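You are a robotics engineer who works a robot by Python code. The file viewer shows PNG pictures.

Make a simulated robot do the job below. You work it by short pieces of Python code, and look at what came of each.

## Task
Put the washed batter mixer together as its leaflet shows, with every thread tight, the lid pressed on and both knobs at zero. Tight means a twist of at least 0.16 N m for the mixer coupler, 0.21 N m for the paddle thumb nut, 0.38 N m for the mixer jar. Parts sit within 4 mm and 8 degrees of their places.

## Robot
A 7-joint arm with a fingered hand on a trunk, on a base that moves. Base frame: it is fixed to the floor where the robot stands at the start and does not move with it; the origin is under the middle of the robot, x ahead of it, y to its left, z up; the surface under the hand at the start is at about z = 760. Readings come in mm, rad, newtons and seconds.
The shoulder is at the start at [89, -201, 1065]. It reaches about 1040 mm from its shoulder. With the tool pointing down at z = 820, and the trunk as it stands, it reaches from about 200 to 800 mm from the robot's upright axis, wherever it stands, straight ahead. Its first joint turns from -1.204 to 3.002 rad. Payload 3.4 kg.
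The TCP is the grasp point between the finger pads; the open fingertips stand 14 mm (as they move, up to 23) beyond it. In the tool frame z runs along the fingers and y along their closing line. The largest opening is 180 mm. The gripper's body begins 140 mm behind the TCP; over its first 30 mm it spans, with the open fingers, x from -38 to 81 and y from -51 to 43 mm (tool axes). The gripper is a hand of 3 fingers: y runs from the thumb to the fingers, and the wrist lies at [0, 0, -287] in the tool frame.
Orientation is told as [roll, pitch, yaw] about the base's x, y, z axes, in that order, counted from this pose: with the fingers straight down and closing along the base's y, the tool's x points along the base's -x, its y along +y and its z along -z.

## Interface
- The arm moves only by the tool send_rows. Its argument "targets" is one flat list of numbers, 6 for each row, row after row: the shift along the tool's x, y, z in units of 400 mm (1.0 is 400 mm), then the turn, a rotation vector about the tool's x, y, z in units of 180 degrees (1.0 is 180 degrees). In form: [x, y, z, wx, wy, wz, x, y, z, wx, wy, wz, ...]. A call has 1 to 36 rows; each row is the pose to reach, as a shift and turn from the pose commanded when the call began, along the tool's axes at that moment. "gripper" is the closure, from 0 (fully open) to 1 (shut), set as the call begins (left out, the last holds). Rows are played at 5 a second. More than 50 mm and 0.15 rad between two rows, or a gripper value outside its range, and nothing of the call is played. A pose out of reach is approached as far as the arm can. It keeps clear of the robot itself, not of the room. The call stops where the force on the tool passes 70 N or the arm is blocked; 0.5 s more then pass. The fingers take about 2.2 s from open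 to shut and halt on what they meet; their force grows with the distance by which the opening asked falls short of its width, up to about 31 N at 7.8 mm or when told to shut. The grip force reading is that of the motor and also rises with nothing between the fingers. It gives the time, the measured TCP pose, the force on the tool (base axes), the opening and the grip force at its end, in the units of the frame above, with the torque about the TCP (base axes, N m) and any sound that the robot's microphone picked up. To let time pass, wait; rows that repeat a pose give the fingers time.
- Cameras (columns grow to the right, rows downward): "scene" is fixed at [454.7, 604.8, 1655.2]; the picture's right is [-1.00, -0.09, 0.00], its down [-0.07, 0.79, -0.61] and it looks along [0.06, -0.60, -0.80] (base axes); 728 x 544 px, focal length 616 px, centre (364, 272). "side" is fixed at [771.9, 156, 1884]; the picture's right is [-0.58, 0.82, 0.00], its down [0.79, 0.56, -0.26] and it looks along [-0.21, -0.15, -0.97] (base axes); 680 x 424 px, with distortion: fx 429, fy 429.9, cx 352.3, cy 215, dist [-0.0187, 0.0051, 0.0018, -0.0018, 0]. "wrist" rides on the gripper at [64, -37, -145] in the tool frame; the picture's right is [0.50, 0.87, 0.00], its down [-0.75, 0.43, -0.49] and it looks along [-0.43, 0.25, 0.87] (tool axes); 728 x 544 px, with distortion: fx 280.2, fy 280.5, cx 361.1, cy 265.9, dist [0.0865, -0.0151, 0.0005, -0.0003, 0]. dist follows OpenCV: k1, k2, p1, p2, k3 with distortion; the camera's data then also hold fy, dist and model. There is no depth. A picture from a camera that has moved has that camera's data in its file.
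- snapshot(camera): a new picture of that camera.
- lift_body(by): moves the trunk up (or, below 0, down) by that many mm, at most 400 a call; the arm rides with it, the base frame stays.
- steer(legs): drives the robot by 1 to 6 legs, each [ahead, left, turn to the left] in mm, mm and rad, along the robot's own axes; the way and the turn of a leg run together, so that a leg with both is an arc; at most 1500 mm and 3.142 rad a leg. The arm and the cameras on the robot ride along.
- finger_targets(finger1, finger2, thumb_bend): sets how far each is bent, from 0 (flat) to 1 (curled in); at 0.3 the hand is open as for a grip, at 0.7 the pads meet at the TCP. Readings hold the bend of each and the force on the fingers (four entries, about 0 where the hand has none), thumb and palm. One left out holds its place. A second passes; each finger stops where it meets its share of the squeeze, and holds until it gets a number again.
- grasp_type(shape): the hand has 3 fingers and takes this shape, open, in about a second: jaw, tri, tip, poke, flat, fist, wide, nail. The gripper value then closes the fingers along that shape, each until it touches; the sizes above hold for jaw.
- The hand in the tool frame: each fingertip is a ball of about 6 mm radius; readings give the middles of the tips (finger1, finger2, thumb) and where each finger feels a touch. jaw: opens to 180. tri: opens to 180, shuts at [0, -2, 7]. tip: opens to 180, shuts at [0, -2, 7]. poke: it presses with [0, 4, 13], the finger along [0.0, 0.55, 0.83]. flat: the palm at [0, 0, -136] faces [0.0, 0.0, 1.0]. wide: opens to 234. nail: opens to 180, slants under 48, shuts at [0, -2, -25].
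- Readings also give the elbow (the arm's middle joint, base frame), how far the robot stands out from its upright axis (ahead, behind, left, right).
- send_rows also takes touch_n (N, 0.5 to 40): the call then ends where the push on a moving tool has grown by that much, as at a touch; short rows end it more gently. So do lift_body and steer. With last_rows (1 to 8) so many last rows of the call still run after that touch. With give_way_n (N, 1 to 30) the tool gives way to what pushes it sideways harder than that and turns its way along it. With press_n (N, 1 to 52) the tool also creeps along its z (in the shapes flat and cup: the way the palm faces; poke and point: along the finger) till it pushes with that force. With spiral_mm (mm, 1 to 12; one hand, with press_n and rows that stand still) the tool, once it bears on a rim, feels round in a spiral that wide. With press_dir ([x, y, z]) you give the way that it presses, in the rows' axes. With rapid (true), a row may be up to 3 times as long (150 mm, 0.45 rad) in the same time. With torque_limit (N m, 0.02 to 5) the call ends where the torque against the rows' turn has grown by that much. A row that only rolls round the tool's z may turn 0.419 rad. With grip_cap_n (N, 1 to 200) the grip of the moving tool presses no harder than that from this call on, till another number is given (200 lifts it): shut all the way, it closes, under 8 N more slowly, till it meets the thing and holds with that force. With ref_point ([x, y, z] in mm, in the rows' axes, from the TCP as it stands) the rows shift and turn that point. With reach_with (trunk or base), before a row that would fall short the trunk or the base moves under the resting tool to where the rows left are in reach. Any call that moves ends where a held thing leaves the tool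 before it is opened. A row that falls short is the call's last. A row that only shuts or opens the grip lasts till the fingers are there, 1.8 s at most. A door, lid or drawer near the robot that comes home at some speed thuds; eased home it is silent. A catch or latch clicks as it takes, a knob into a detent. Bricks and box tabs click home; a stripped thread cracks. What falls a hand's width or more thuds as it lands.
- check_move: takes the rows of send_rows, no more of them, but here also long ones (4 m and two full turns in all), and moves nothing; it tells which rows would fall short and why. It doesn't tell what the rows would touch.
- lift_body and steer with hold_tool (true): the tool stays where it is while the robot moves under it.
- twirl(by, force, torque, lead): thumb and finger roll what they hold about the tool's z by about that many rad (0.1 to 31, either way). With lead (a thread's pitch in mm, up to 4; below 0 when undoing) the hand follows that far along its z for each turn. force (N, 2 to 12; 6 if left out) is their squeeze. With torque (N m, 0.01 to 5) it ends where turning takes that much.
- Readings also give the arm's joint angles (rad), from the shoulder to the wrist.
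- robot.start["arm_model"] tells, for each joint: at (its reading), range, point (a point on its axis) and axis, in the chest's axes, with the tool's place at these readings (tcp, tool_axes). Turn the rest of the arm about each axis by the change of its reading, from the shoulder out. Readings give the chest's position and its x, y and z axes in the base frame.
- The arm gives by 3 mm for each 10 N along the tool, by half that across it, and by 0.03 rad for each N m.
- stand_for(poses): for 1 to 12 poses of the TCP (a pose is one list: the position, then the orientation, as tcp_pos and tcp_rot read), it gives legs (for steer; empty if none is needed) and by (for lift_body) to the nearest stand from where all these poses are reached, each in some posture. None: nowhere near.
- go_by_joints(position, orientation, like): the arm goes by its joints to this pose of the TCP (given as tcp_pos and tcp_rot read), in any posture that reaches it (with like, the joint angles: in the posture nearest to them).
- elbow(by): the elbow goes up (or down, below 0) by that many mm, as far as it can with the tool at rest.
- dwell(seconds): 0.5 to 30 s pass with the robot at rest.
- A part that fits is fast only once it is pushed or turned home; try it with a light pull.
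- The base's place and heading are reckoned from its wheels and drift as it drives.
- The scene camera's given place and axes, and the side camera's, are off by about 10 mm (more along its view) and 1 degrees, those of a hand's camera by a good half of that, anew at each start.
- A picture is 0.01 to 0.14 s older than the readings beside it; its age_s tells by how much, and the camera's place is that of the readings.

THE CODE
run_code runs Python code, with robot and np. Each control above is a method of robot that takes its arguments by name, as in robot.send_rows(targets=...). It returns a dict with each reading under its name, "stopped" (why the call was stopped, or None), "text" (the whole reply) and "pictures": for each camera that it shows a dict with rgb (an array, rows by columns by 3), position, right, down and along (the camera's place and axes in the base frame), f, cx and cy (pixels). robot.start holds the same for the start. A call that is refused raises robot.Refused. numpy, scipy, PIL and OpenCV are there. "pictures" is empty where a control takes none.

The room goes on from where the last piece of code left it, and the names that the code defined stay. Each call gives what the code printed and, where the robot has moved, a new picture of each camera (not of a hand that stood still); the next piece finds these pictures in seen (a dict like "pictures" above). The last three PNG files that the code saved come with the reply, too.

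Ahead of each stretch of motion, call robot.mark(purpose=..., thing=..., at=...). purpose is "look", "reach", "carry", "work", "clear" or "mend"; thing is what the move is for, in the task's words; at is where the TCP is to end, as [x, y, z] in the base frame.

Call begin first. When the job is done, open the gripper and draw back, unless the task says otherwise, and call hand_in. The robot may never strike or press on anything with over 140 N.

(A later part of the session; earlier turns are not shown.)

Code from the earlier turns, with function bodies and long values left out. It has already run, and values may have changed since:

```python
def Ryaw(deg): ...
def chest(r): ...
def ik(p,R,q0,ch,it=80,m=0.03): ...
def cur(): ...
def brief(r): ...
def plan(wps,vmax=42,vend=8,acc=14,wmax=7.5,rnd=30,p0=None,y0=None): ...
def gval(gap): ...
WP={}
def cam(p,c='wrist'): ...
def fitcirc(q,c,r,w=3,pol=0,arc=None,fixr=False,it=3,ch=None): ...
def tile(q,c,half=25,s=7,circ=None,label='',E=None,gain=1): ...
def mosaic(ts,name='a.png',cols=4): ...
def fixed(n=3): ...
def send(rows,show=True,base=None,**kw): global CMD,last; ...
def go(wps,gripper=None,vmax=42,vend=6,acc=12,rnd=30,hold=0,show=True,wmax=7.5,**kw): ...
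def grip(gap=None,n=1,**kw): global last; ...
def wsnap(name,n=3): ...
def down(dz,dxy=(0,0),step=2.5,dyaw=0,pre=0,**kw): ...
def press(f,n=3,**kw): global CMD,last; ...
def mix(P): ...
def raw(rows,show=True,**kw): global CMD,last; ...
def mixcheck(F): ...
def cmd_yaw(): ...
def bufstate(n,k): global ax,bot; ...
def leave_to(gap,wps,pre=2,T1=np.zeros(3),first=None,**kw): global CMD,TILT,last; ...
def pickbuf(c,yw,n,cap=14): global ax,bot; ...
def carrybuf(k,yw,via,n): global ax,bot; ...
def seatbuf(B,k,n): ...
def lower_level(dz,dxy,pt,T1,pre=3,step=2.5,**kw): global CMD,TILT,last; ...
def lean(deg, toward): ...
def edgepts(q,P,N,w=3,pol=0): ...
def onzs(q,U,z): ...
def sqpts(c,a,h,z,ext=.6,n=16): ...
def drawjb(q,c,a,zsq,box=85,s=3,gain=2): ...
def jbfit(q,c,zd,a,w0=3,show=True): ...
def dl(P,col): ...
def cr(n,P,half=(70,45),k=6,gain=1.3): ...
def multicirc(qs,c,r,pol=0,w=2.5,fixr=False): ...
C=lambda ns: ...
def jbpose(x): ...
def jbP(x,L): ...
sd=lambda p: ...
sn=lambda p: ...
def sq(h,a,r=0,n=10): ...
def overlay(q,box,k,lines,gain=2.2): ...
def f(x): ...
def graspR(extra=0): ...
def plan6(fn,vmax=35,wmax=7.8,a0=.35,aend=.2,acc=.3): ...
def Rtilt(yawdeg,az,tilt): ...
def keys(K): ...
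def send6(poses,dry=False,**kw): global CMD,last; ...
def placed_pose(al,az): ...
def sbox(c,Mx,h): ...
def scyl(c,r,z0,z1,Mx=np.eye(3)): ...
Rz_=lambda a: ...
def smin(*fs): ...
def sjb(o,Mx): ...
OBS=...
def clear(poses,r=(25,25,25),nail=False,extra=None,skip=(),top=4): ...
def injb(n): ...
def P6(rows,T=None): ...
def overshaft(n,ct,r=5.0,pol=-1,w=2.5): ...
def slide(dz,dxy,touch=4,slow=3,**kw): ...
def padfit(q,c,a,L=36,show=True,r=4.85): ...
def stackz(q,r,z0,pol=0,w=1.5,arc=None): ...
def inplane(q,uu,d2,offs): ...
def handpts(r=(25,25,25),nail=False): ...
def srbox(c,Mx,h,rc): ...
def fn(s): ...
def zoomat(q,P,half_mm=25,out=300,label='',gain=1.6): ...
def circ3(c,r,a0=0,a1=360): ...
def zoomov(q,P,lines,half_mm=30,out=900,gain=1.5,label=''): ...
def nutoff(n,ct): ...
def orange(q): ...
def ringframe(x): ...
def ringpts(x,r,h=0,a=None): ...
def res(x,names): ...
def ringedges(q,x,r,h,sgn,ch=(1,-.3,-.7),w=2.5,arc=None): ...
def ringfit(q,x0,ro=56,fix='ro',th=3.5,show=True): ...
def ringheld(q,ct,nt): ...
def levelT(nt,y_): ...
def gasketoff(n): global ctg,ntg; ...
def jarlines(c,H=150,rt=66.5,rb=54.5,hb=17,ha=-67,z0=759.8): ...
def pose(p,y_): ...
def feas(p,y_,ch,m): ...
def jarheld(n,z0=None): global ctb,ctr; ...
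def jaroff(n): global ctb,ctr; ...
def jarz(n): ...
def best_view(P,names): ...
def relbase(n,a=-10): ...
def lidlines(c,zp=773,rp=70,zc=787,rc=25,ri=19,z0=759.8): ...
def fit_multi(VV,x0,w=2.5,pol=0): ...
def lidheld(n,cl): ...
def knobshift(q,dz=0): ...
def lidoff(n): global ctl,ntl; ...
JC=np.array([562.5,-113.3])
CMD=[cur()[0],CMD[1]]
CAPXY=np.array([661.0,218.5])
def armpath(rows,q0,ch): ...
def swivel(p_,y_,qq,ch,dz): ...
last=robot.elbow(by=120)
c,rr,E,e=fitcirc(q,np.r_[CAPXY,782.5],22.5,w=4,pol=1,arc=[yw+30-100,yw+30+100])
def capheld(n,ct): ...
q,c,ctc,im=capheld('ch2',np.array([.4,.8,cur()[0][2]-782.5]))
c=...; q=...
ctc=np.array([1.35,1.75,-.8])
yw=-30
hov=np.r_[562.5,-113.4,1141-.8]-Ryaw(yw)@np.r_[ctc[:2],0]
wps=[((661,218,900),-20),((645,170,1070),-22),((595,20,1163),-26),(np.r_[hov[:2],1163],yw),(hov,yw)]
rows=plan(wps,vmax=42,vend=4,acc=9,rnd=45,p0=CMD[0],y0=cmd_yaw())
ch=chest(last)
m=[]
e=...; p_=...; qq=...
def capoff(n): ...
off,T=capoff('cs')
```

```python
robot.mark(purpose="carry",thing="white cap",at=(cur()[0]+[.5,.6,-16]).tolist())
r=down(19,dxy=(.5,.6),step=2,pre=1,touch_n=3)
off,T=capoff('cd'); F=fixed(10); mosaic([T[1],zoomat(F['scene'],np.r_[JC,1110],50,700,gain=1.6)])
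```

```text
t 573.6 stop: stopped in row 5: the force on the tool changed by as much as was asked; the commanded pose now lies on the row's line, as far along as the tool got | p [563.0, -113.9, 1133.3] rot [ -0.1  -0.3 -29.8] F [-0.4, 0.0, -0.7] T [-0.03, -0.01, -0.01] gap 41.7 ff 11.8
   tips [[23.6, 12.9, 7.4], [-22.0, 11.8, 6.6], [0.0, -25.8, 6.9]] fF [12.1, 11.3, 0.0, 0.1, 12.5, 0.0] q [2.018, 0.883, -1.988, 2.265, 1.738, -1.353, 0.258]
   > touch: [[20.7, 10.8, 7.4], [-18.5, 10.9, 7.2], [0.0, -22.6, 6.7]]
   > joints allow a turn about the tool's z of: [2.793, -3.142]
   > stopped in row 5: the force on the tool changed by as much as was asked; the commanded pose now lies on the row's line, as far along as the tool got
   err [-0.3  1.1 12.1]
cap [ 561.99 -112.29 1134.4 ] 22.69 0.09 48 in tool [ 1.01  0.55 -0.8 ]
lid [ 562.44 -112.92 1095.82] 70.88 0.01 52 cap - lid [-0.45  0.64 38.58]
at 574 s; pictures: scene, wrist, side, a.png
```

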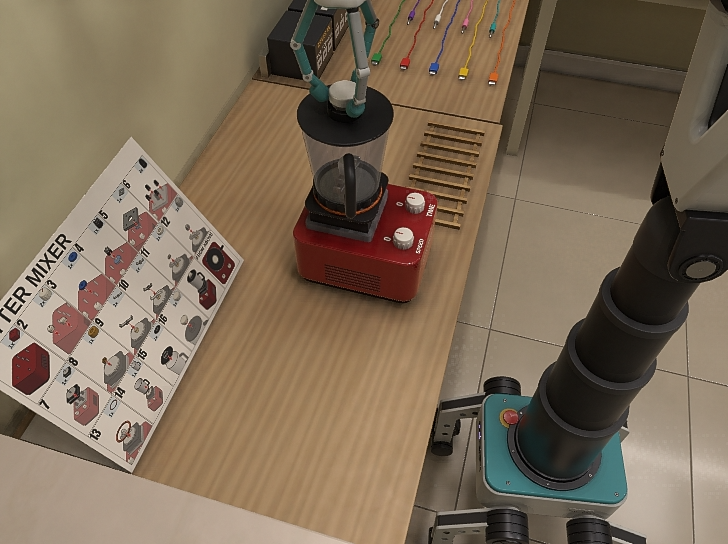

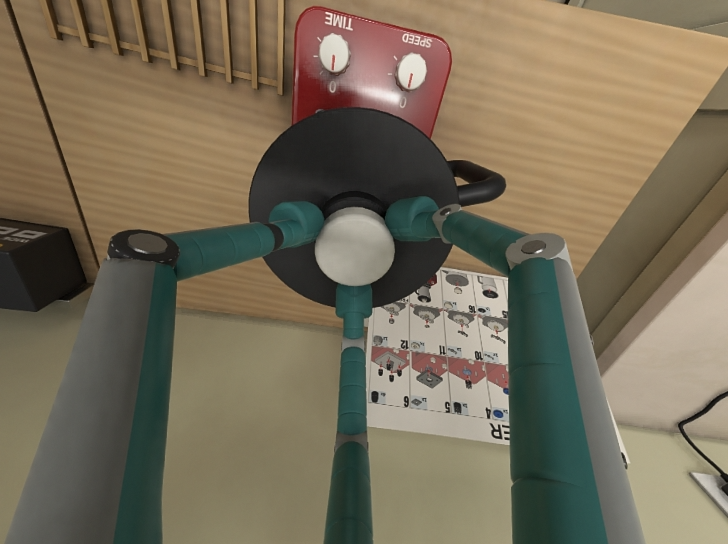

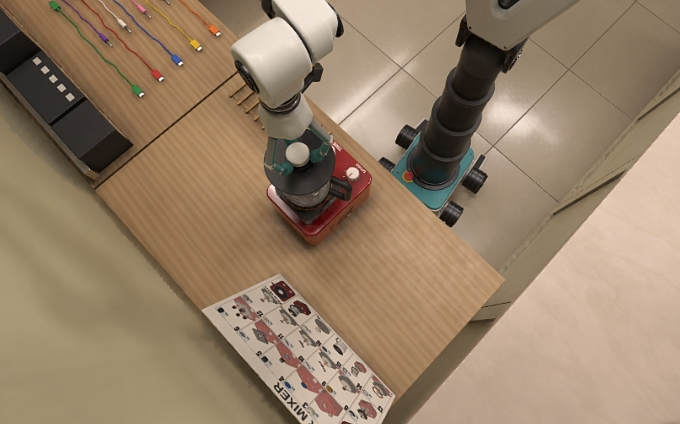

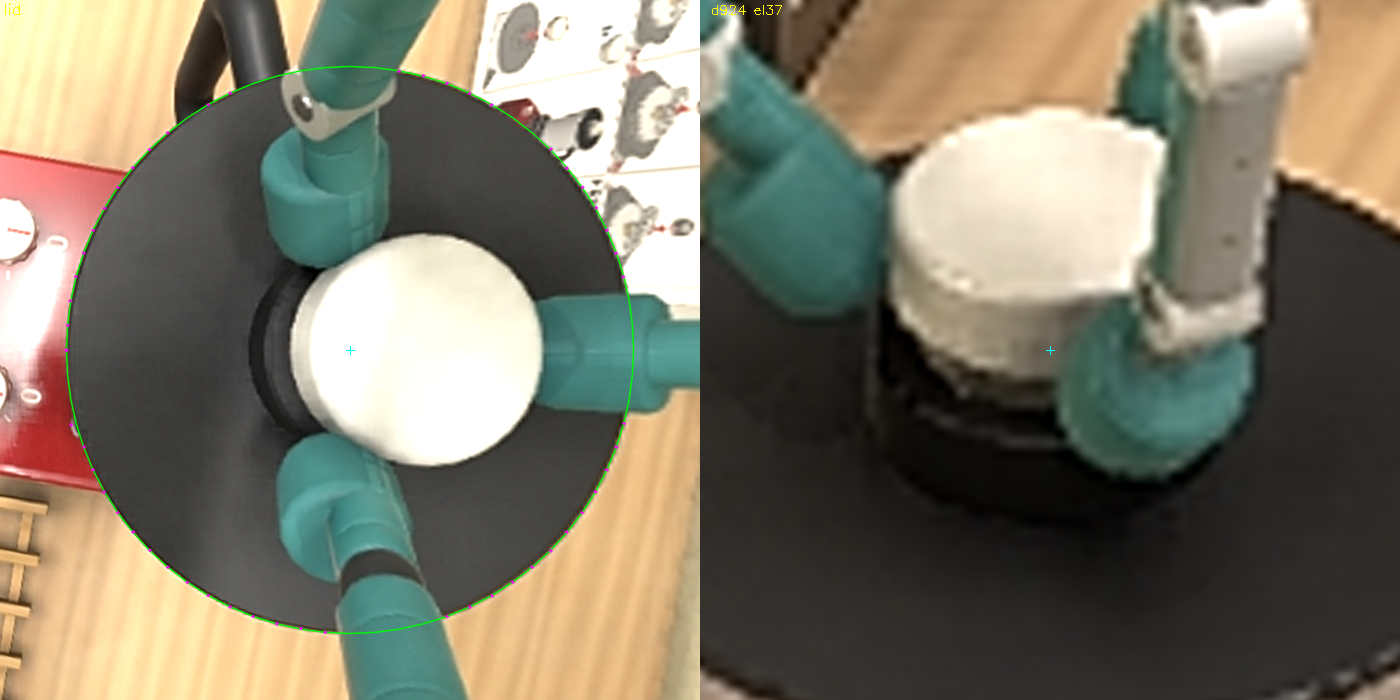

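```python
r=slide(14,(.5,-.8),touch=5)
off,T=capoff('cd2'); F=fixed(10); mosaic([T[1],zoomat(F['scene'],np.r_[JC,1110],50,700,gain=1.6)])
```

```text
t 575.3 stop: stopped in row 6: the force on the tool changed by as much as was asked; the commanded pose now lies on the row's line, as far along as the tool got | p [564.1, -114.6, 1125.1] rot [  0.3   0.1 -29.8] F [-0.9, 1.3, 0.3] T [-0.04, 0.02, -0.04] gap 42.2 ff 12.1
   tips [[23.7, 13.0, 6.2], [-22.0, 11.8, 6.6], [0.0, -25.8, 6.9]] fF [11.6, 11.6, 0.0, 0.0, 12.6, 0.1] q [1.997, 0.892, -1.99, 2.26, 1.724, -1.34, 0.25]
   > touch: [[20.2, 10.9, 7.5], [-19.0, 10.1, 6.9], [0.7, -21.8, 7.4]]
   > joints allow a turn about the tool's z of: [2.793, -3.142]
   > stopped in row 6: the force on the tool changed by as much as was asked; the commanded pose now lies on the row's line, as far along as the tool got
   err [0.6 0.1 5.8]
cap [ 563.27 -113.38 1126.73] 22.72 0.05 48 in tool [ 1.34  0.44 -0.81]
lid [ 562.72 -113.81 1095.97] 70.94 0.1 55 cap - lid [ 0.55  0.43 30.77]
at 575 s; pictures: scene, wrist, side, a.png
```

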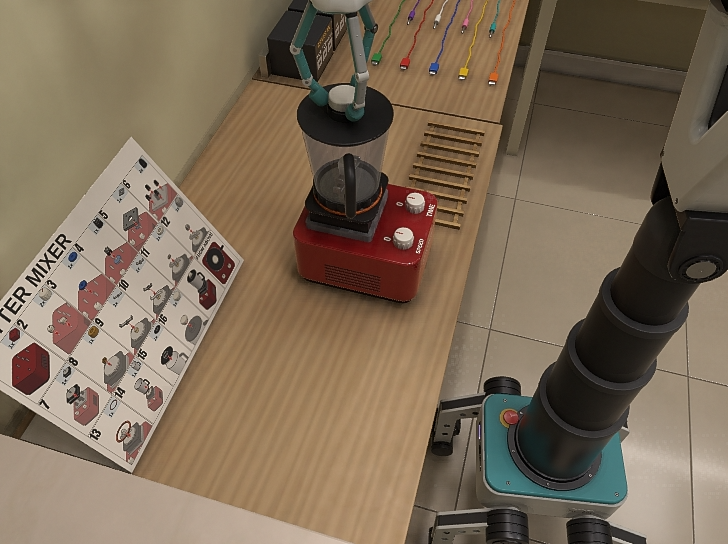

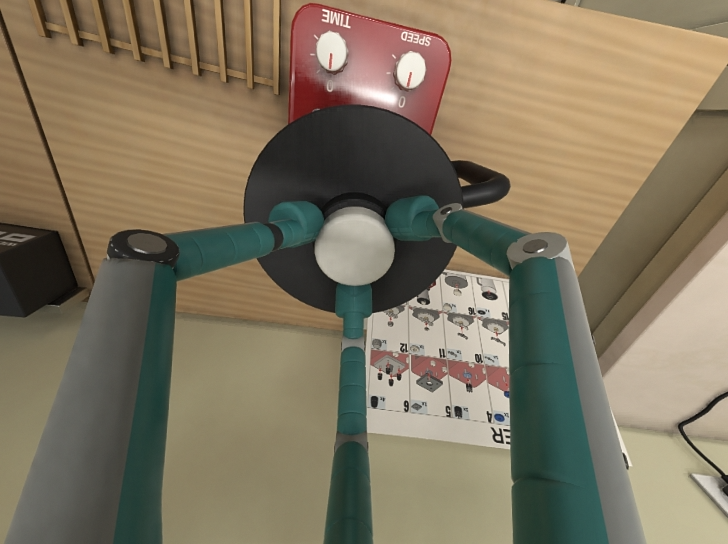

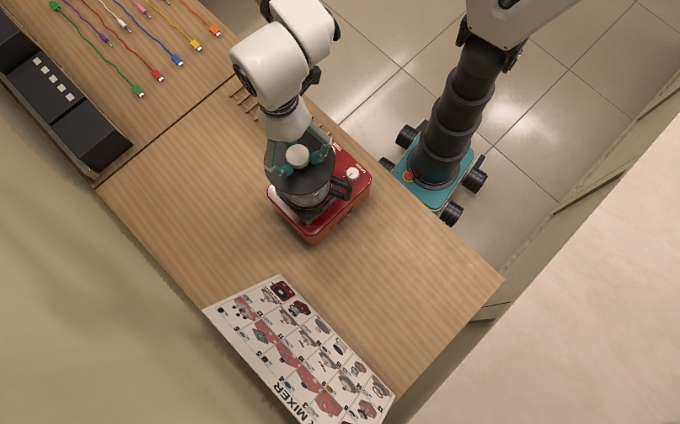

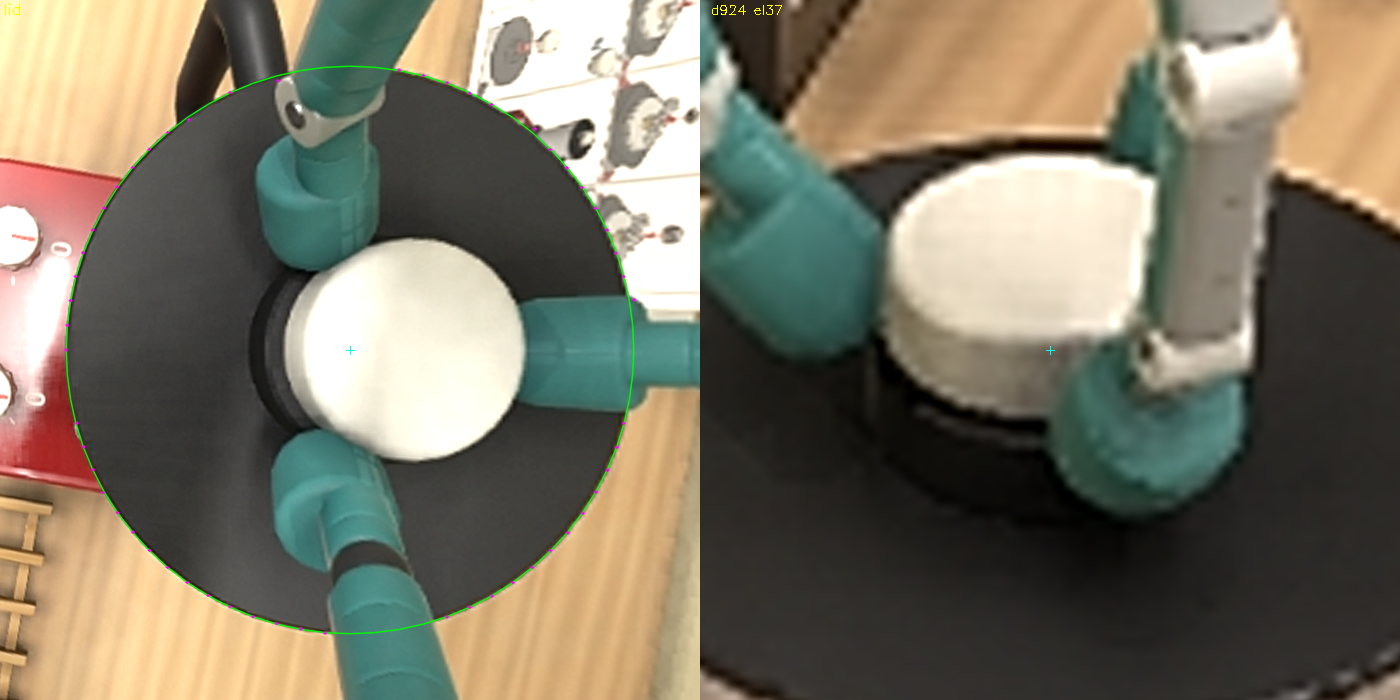

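```python
robot.mark(purpose="work",thing="white cap",at=(cur()[0]+[0,0,-3]).tolist())
r=press(20,n=7,grip_cap_n=18,gripper=1.0)
off,T=capoff('cp'); F=fixed(10); mosaic([T[1],zoomat(F['scene'],np.r_[JC,1110],50,700,gain=1.6)])
```

```text
t 576.9 stop: None | p [565.7, -114.1, 1125.1] rot [  0.5   0.1 -29.9] F [-2.6, -0.7, 20.4] T [0.26, 0.09, -0.04] gap 43.6 ff 18.2
   tips [[23.7, 13.0, 6.2], [-21.3, 12.2, 5.6], [-0.3, -25.9, 5.7]] fF [27.7, 21.7, 0.1, 0.0, 21.1, 0.0] q [1.986, 0.89, -1.988, 2.251, 1.719, -1.339, 0.248]
   > mean force: [-2.68, 0.26, 15.43]
   > touch: [[22.7, 11.7, 9.3], [-18.6, 9.8, 8.5], [0.4, -23.1, 7.0]]
   > joints allow a turn about the tool's z of: [2.793, -3.142]
cap [ 563.49 -111.67 1125.41] 22.88 0.01 48 in tool [ 1.34  0.42 -0.81]
lid [ 562.63 -112.25 1095.53] 70.76 0.09 54 cap - lid [ 0.86  0.58 29.88]
at 577 s; pictures: scene, wrist, side, a.png
```

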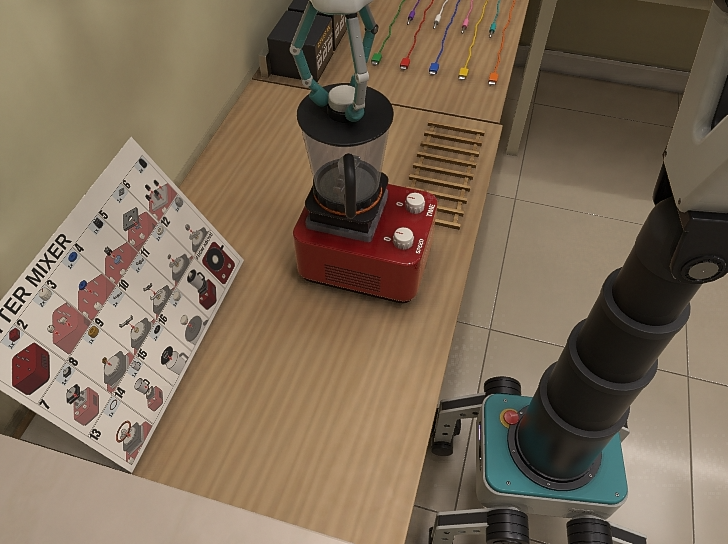

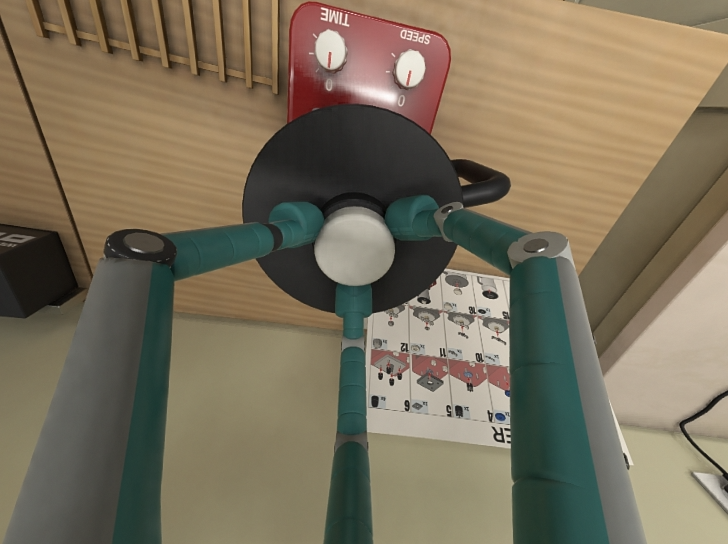

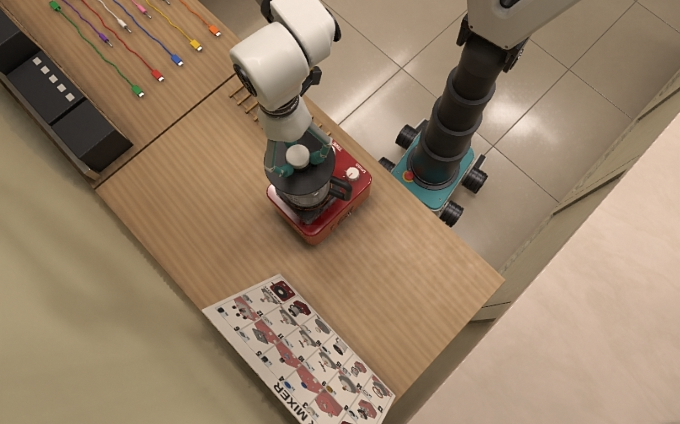

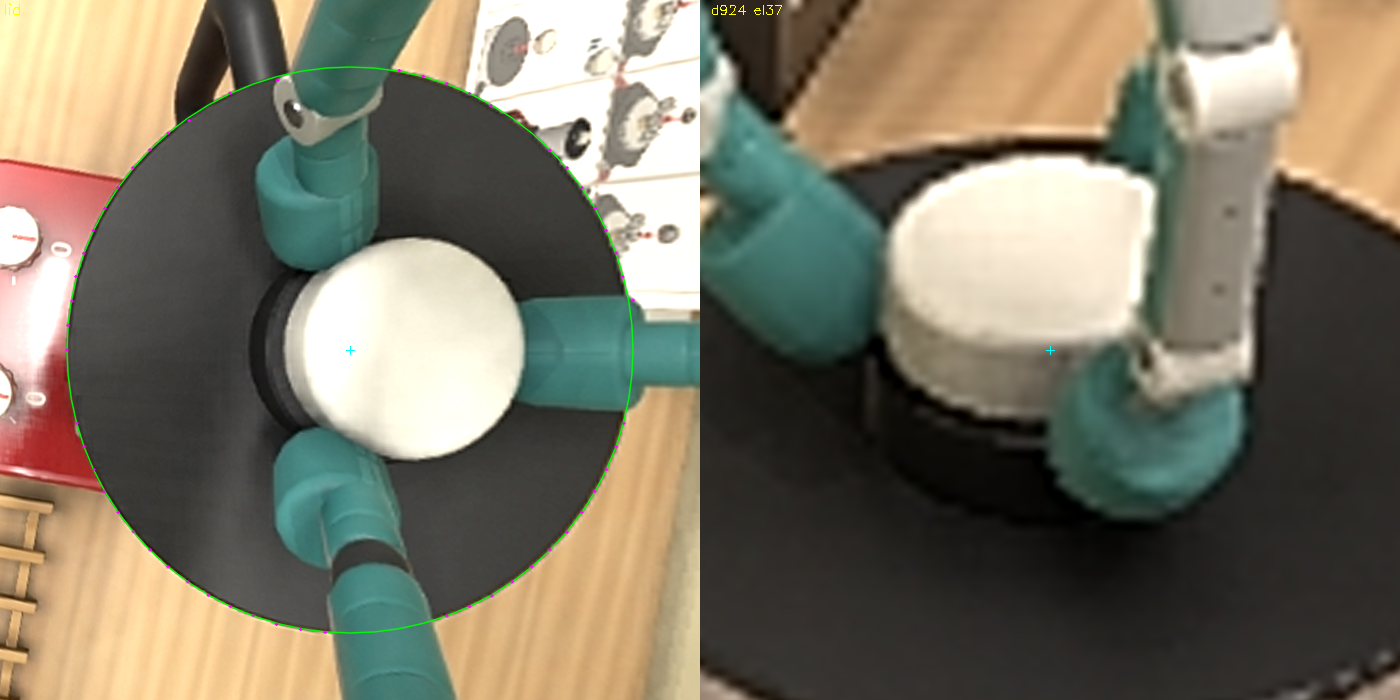

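```python
robot.mark(purpose="clear",thing="white cap",at=[563.5,-113.5,1150])
r=raw([[0,0,-z/400,0,0,0] for z in (3.5,6.5,7.5,12,24,31)],gripper=float(gval(56)))
def capstate(n):
    wsnap(n); q=cam(WP[n]); p_,R_=q['tcp']; o_=q['position']; yy=np.degrees(np.arctan2(*(p_-o_)[1::-1]))
    cl,rl,El,el=fitcirc(q,np.r_[562.6,-113,1095.7],70.75,w=3.5,pol=0); cl=o_+(cl-o_)*70.75/rl
    c,rr,E,e=fitcirc(q,cl+[0,0,28.5],22.65,w=3,pol=1,arc=[yy-95,yy+95]); d=c-o_; t=((cl[:2]-o_[:2])@d[:2])/(d[:2]@d[:2]); P=o_+t*d
    print(n,'lid',np.round(cl,2),'cap on axis',np.round(P-cl,2),'r',round(rr*t,2),'tcp-lid',np.round(p_-cl,1)); return q,cl,tile(q,cl+[0,0,20],35,10,None,n,gain=1.6)
for n in ('cp',):
    q=cam(WP[n]); p_,R_=q['tcp']; o_=q['position']; yy=np.degrees(np.arctan2(*(p_-o_)[1::-1]))
    cl,rl,El,el=fitcirc(q,np.r_[562.6,-113,1095.7],70.75,w=3.5,pol=0); cl=o_+(cl-o_)*70.75/rl
    c,rr,E,e=fitcirc(q,cl+[0,0,29.5],22.65,w=3,pol=1,arc=[yy-95,yy+95]); d=c-o_; t=((cl[:2]-o_[:2])@d[:2])/(d[:2]@d[:2]); print('while pressed',np.round(o_+t*d-cl,2),round(rr*t,2))
q,cl,im=capstate('cr'); F2=fixed(10); mosaic([zoomat(F['scene'],np.r_[JC,1110],40,700,gain=2.0,label='held'),zoomat(F2['scene'],np.r_[JC,1110],40,700,gain=2.0,label='free')])
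```

```text
t 578.5 stop: None | p [565.2, -113.5, 1146.2] rot [ -0.1   0.1 -30.1] F [0.0, 0.9, -0.1] T [0.04, 0.02, -0.01] gap 55.5 ff 0.1
   tips [[30.5, 16.7, 6.8], [-29.7, 17.6, 8.3], [-0.2, -33.7, 7.3]] fF [0.0, 0.0, 0.0, 0.0, 0.0, 0.1] q [2.019, 0.887, -1.953, 2.248, 1.77, -1.381, 0.246]
   > joints allow a turn about the tool's z of: [2.793, -3.142]
while pressed [ 0.01  0.6  31.62] 22.59
cr lid [ 562.7  -112.97 1095.23] cap on axis [-0.01 -0.21 30.46] r 22.57 tcp-lid [ 2.9 -0.4 50. ]
at 579 s; pictures: scene, wrist, side, a.png
```

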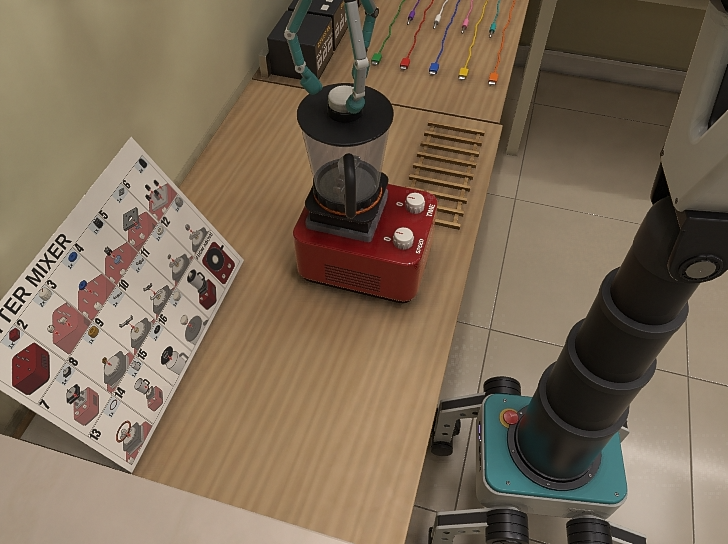

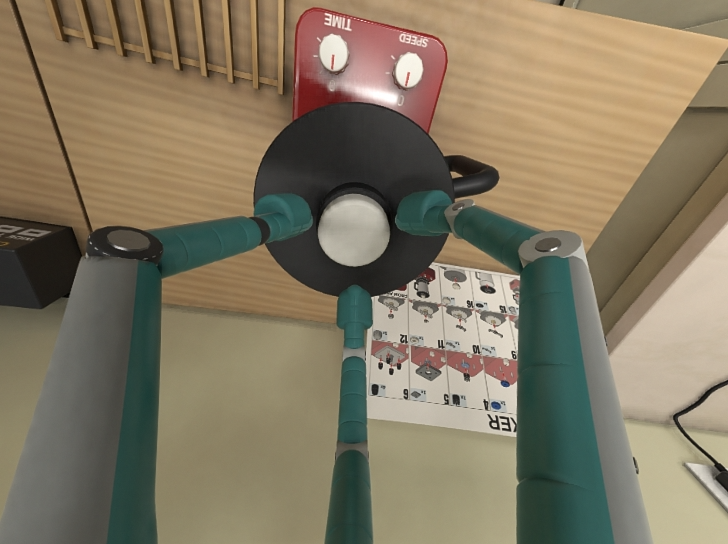

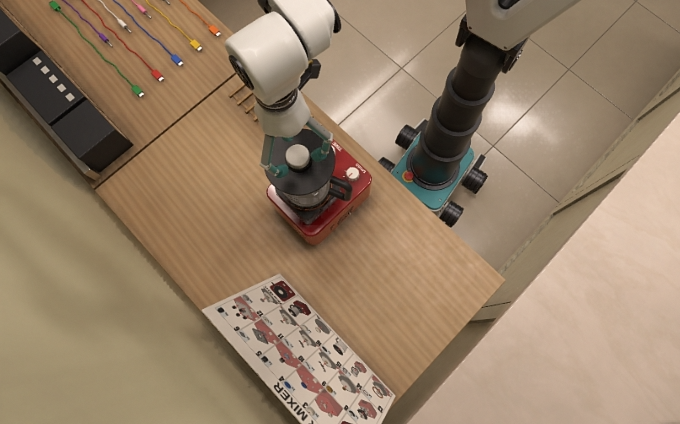

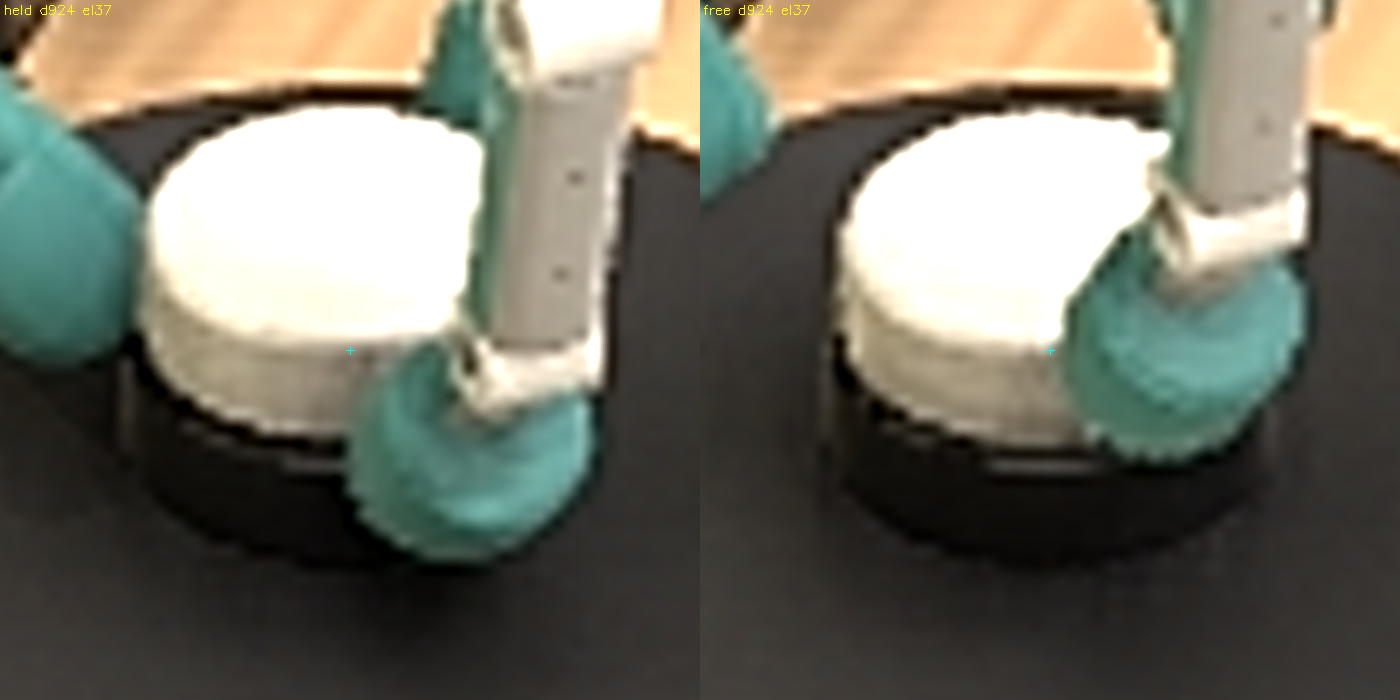

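```python
robot.mark(purpose="work",thing="white cap",at=[562.7,-113,1141])
p0=CMD[0].copy(); y=cmd_yaw()
r=send([(p0+[-2.4*f,0.2*f,-z],y) for f,z in ((.5,0),(1,.5),(1,1.5))],gripper=float(gval(16)))
r=press(26,n=9)
wsnap('cp2'); F3=fixed(10); mosaic([zoomat(F2['scene'],np.r_[JC,1110],40,700,gain=2.0,label='free'),zoomat(F3['scene'],np.r_[JC,1110],40,700,gain=2.0,label='pressed')])
```

```text
t 579.7 stop: None | p [563.3, -115.7, 1146.0] rot [ -0.1   0.1 -30.1] F [0.3, 0.2, 0.5] T [-0.01, 0.03, 0.0] gap 15.9 ff 0.2
   tips [[11.1, 6.1, 7.1], [-11.2, 5.8, 6.7], [-0.3, -14.4, 7.4]] fF [0.1, 0.1, 0.0, 0.1, 0.1, 0.0] q [2.019, 0.894, -1.955, 2.26, 1.768, -1.382, 0.251]
   > joints allow a turn about the tool's z of: [2.793, -3.142]
   err [ 0.5 -2.4  1.3]
t 582.2 stop: None | p [562.0, -114.9, 1138.7] rot [ -0.1  -0.2 -30.1] F [-4.0, -4.3, 23.1] T [-0.14, 0.12, -0.05] gap 14.7 ff 2.4
   tips [[4.6, 1.7, 4.5], [-4.5, 0.9, 3.8], [-0.4, -7.9, 3.5]] fF [0.0, 0.0, 0.0, 0.0, 19.9, 0.1] q [1.998, 0.89, -1.958, 2.255, 1.745, -1.377, 0.253]
   > mean force: [-1.67, -2.45, 19.41]
   > touch: [-, -, [-0.4, -8.3, 9.5]]
   > joints allow a turn about the tool's z of: [2.793, -3.142]
   > heard: snap
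at 582 s; pictures: scene, wrist, side, a.png
```

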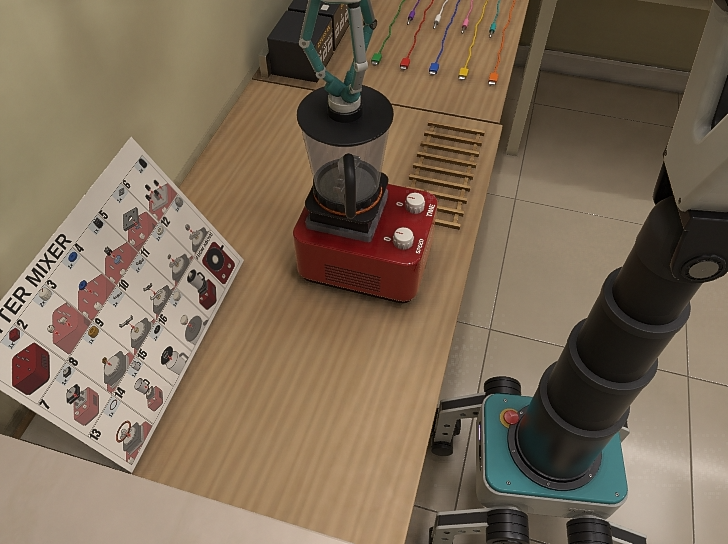

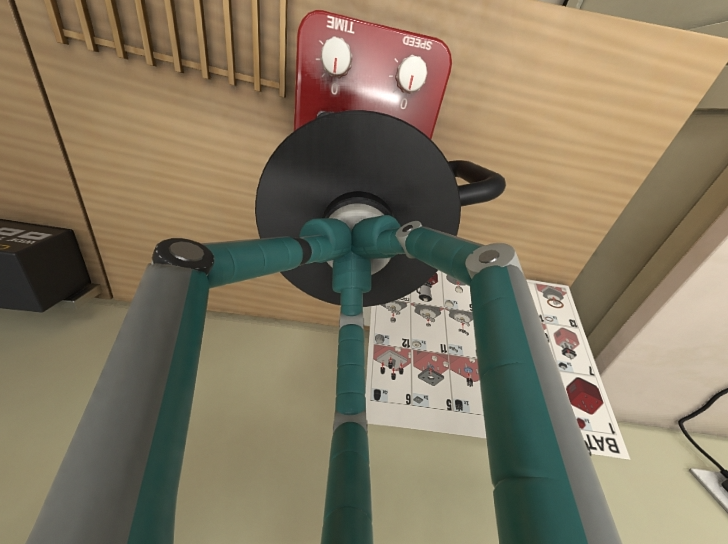

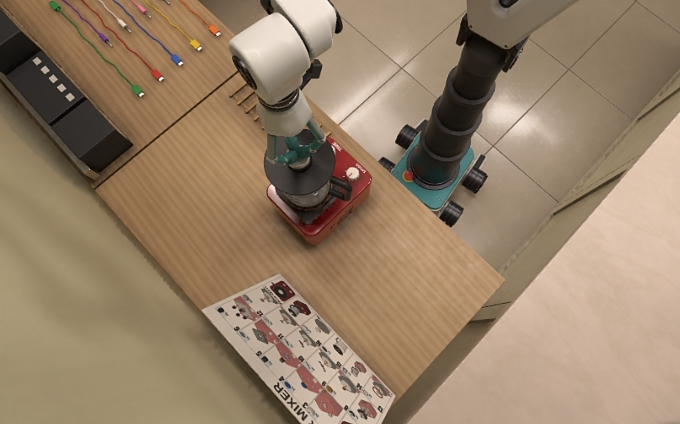

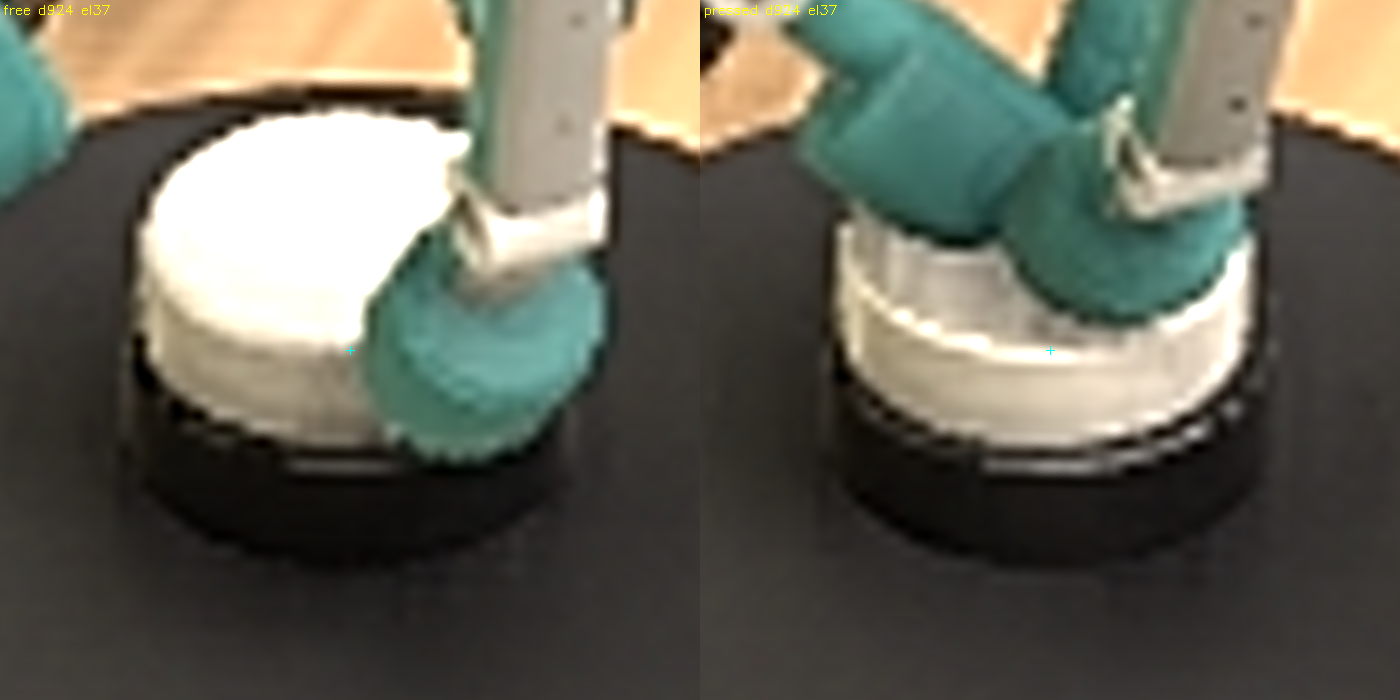

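```python
robot.mark(purpose="clear",thing="batter mixer",at=[430,-215,1200])
r=raw([[0,0,-z/400,0,0,0] for z in (4,9,18,34,48)])
print(cur()[0])
if cur()[0][2]>1168:
    r=go([((545,-128,1200),-30),((430,-215,1200),-30)],gripper=0.0,rnd=20)
F=fixed(10); wsnap('end'); q=cam(WP['end']); mixcheck(F)
mosaic([zoomat(F['scene'],np.r_[540,-112,945.],220,900,gain=1.5),zoomat(q,np.r_[540,-112,945.],220,900,gain=1.5)])
```

```text
t 583.6 stop: stopped in row 5: the held thing left the tool; the commanded pose is now the measured one | p [563.4, -115.8, 1150.4] rot [  0.1   0.2 -30.1] F [-0.6, 1.2, -0.7] T [-0.02, 0.01, -0.01] gap 14.8 ff 0.0
   tips [[11.9, 7.0, 8.0], [-12.2, 7.3, 7.9], [0.2, -14.6, 6.3]] fF [0.1, 0.0, 0.0, 0.0, 0.0, 0.0] q [2.009, 0.901, -1.925, 2.258, 1.775, -1.403, 0.25]
   > joints allow a turn about the tool's z of: [2.793, -3.142]
   > stopped in row 5: the held thing left the tool; the commanded pose is now the measured one
[ 563.4 -115.8 1150.4]
scene [('kS', array([-0.2, -1.1]), 0.11), ('kT', array([-0.1, -0.9]), 0.11), ('zS', array([ 0. , -0.4]), 0.86), ('zT', array([-0.4, -0.4]), 0.81)]
side [('kS', array([-1. , -1.2]), 0.25), ('kT', array([ 6.5, -3.9]), 0.19), ('zS', array([-1.1,  1. ]), 0.34), ('zT', array([1.8, 5. ]), 0.25)]
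at 584 s; pictures: scene, wrist, side, a.png
```

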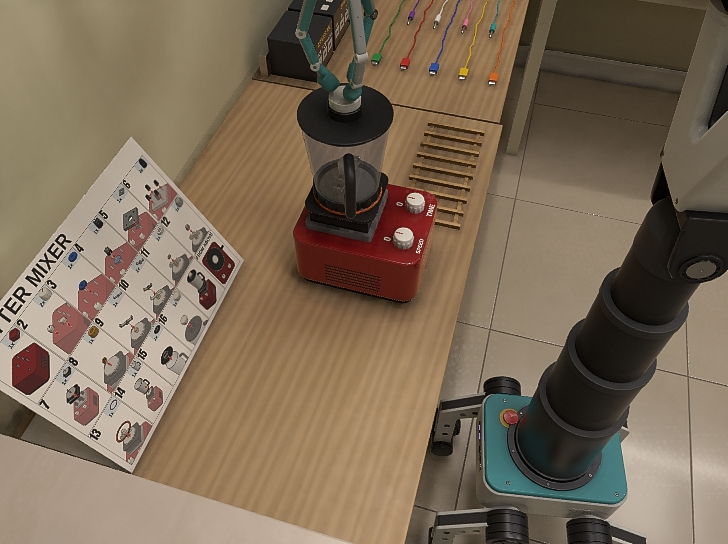

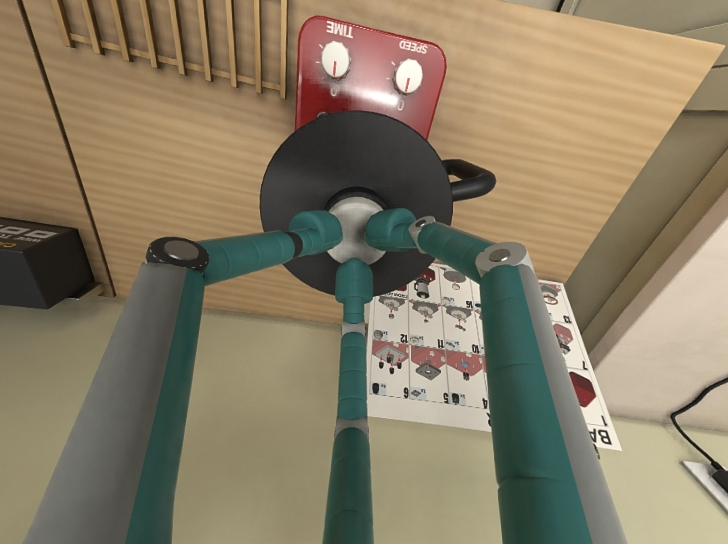

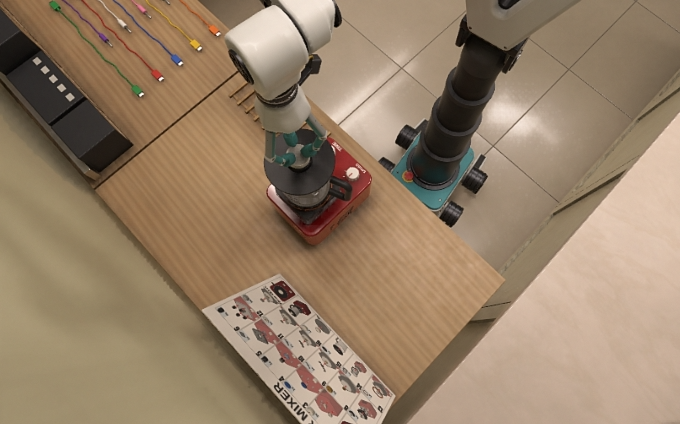

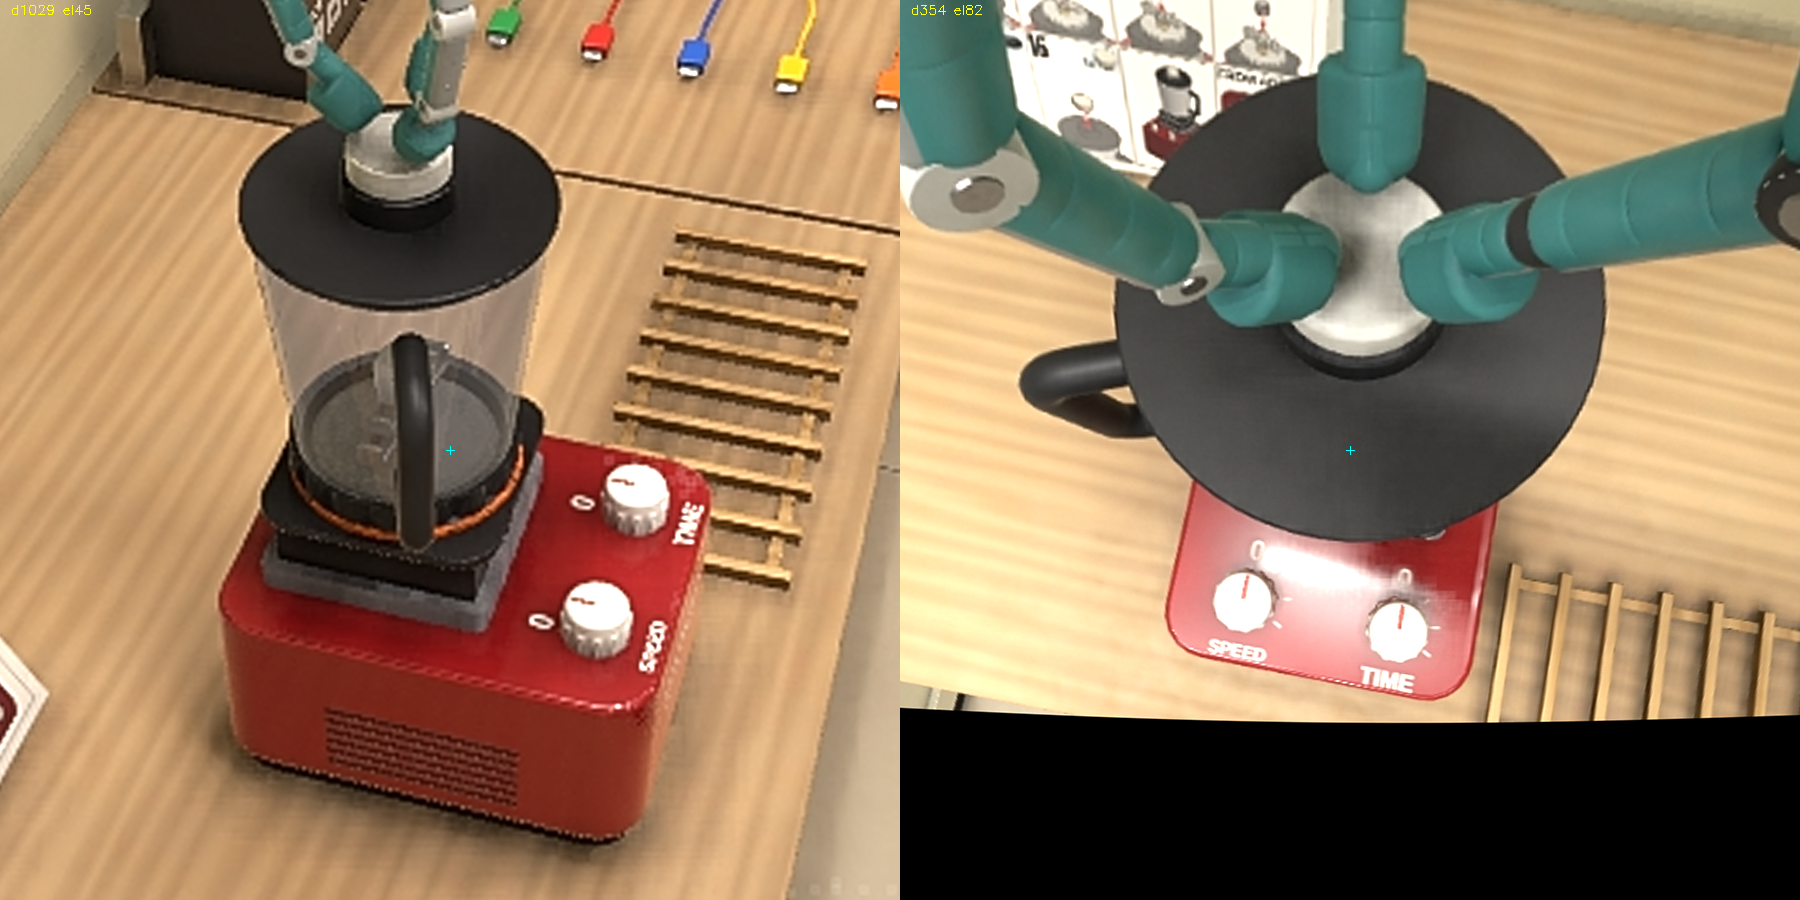

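```python
import inspect
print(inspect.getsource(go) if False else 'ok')
robot.mark(purpose="clear",thing="batter mixer",at=[430,-215,1200])
try:
    r=go([((563,-116,1195),-30),((430,-215,1200),-30)],gripper=0.0,rnd=20)
    print(r['text'] if isinstance(r,dict) else r)
except Exception as e:
    import traceback; traceback.print_exc()
```

```text
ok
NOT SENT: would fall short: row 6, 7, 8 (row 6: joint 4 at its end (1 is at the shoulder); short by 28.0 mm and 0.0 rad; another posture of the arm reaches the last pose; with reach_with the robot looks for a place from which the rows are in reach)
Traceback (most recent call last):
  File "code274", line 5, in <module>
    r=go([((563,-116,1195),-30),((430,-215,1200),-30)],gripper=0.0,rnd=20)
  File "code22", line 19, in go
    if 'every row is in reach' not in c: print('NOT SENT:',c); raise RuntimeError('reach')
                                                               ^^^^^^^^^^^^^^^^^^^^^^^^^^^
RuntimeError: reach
at 584 s; pictures: scene, wrist, side
```

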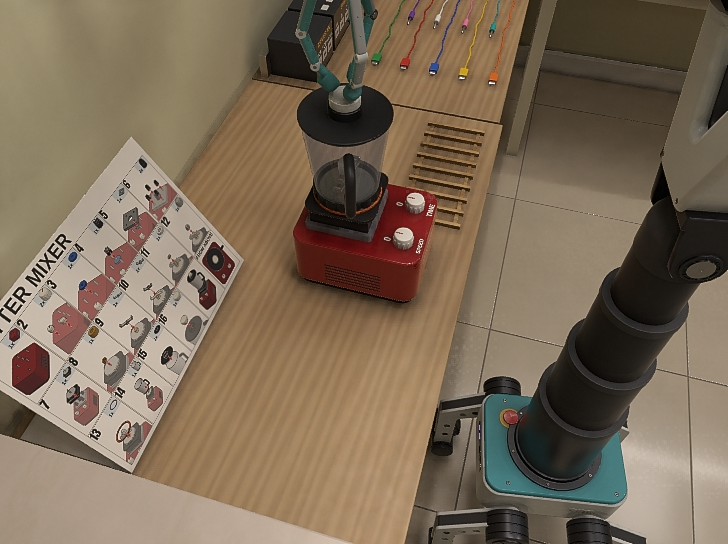

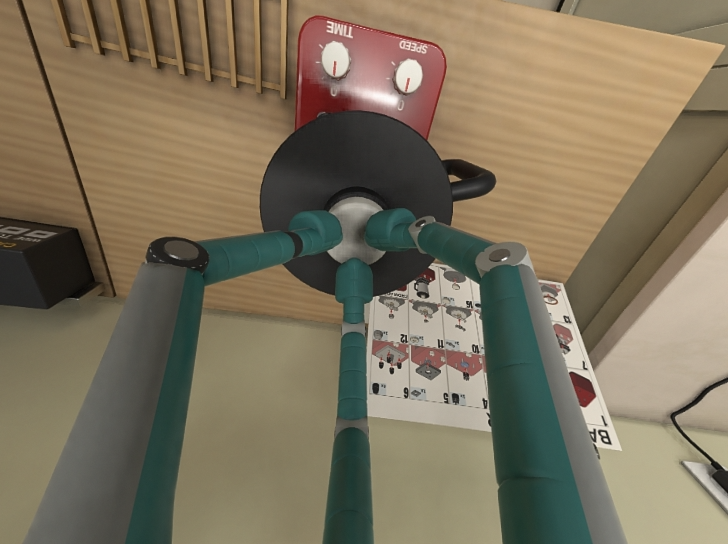

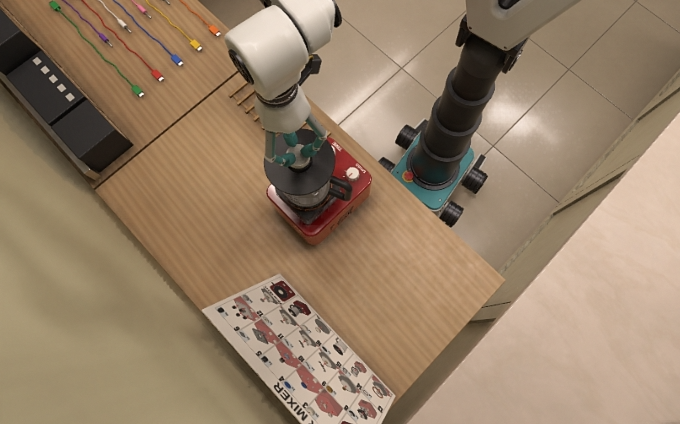

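```python
for tgt in [(520,-270,1210),(545,-270,1215),(563,-270,1215),(563,-116,1260)]:
    robot.mark(purpose="clear",thing="batter mixer",at=list(tgt))
    try:
        r=go([((563,-116,1200),-30),(tgt,-30)],gripper=0.0,rnd=20)
        print(tgt, r['text'] if isinstance(r,dict) else r)
        break
    except RuntimeError as e:
        print('not in reach',tgt)
```

```text
t 585.6 stop: None | p [518.2, -268.5, 1208.7] rot [  0.1   0.2 -30.1] F [-0.4, 0.1, 0.2] T [-0.03, 0.03, -0.01] gap 178.8 ff 0.1
   tips [[83.3, 48.3, 6.5], [-84.0, 47.7, 7.7], [0.9, -95.9, 6.6]] fF [0.0, 0.1, 0.1, 0.0, 0.1, 0.0] q [2.164, 1.309, -1.89, 2.304, 1.848, -1.663, -0.059]
   > joints allow a turn about the tool's z of: [2.967, -2.793]
   err [-1.8  1.5 -1.3]
(520, -270, 1210) t: 585.6
tcp_pos: [518.2, -268.5, 1208.7]
tcp_rot: [0.002, 0.003, -0.526]
force: [-0.4, 0.1, 0.2]
wrist_torque: [-0.03, 0.03, -0.01]
finger_gap: 178.8
finger_force: 0.1
shape: tip
bend: [0.3, 0.3, 0.31]
finger forces: [0.0, 0.1, 0.1, 0.0, 0.1, 0.0]
fingertips: [[83.3, 48.3, 6.5], [-84.0, 47.7, 7.7], [0.9, -95.9, 6.6]]
joint angles: [2.164, 1.309, -1.89, 2.304, 1.848, -1.663, -0.059]
elbow: [240.3, -501.5, 1457.4]
joints allow a turn about the tool's z of: [2.967, -2.793]
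trunk travel left (down, up): [-499.0, 43.0]
robot x, y, heading: [106.6, 59.7, 0.004]
stands out: [515.0, 289.0, 267.0, 648.0]
chest position: [108.5, 54.3, 1394.7]
chest axes: [[1.0, 0.0036, -0.003], [-0.0036, 1.0, 0.0057], [0.003, -0.0056, 1.0]]
at 586 s; pictures: scene, wrist, side
```

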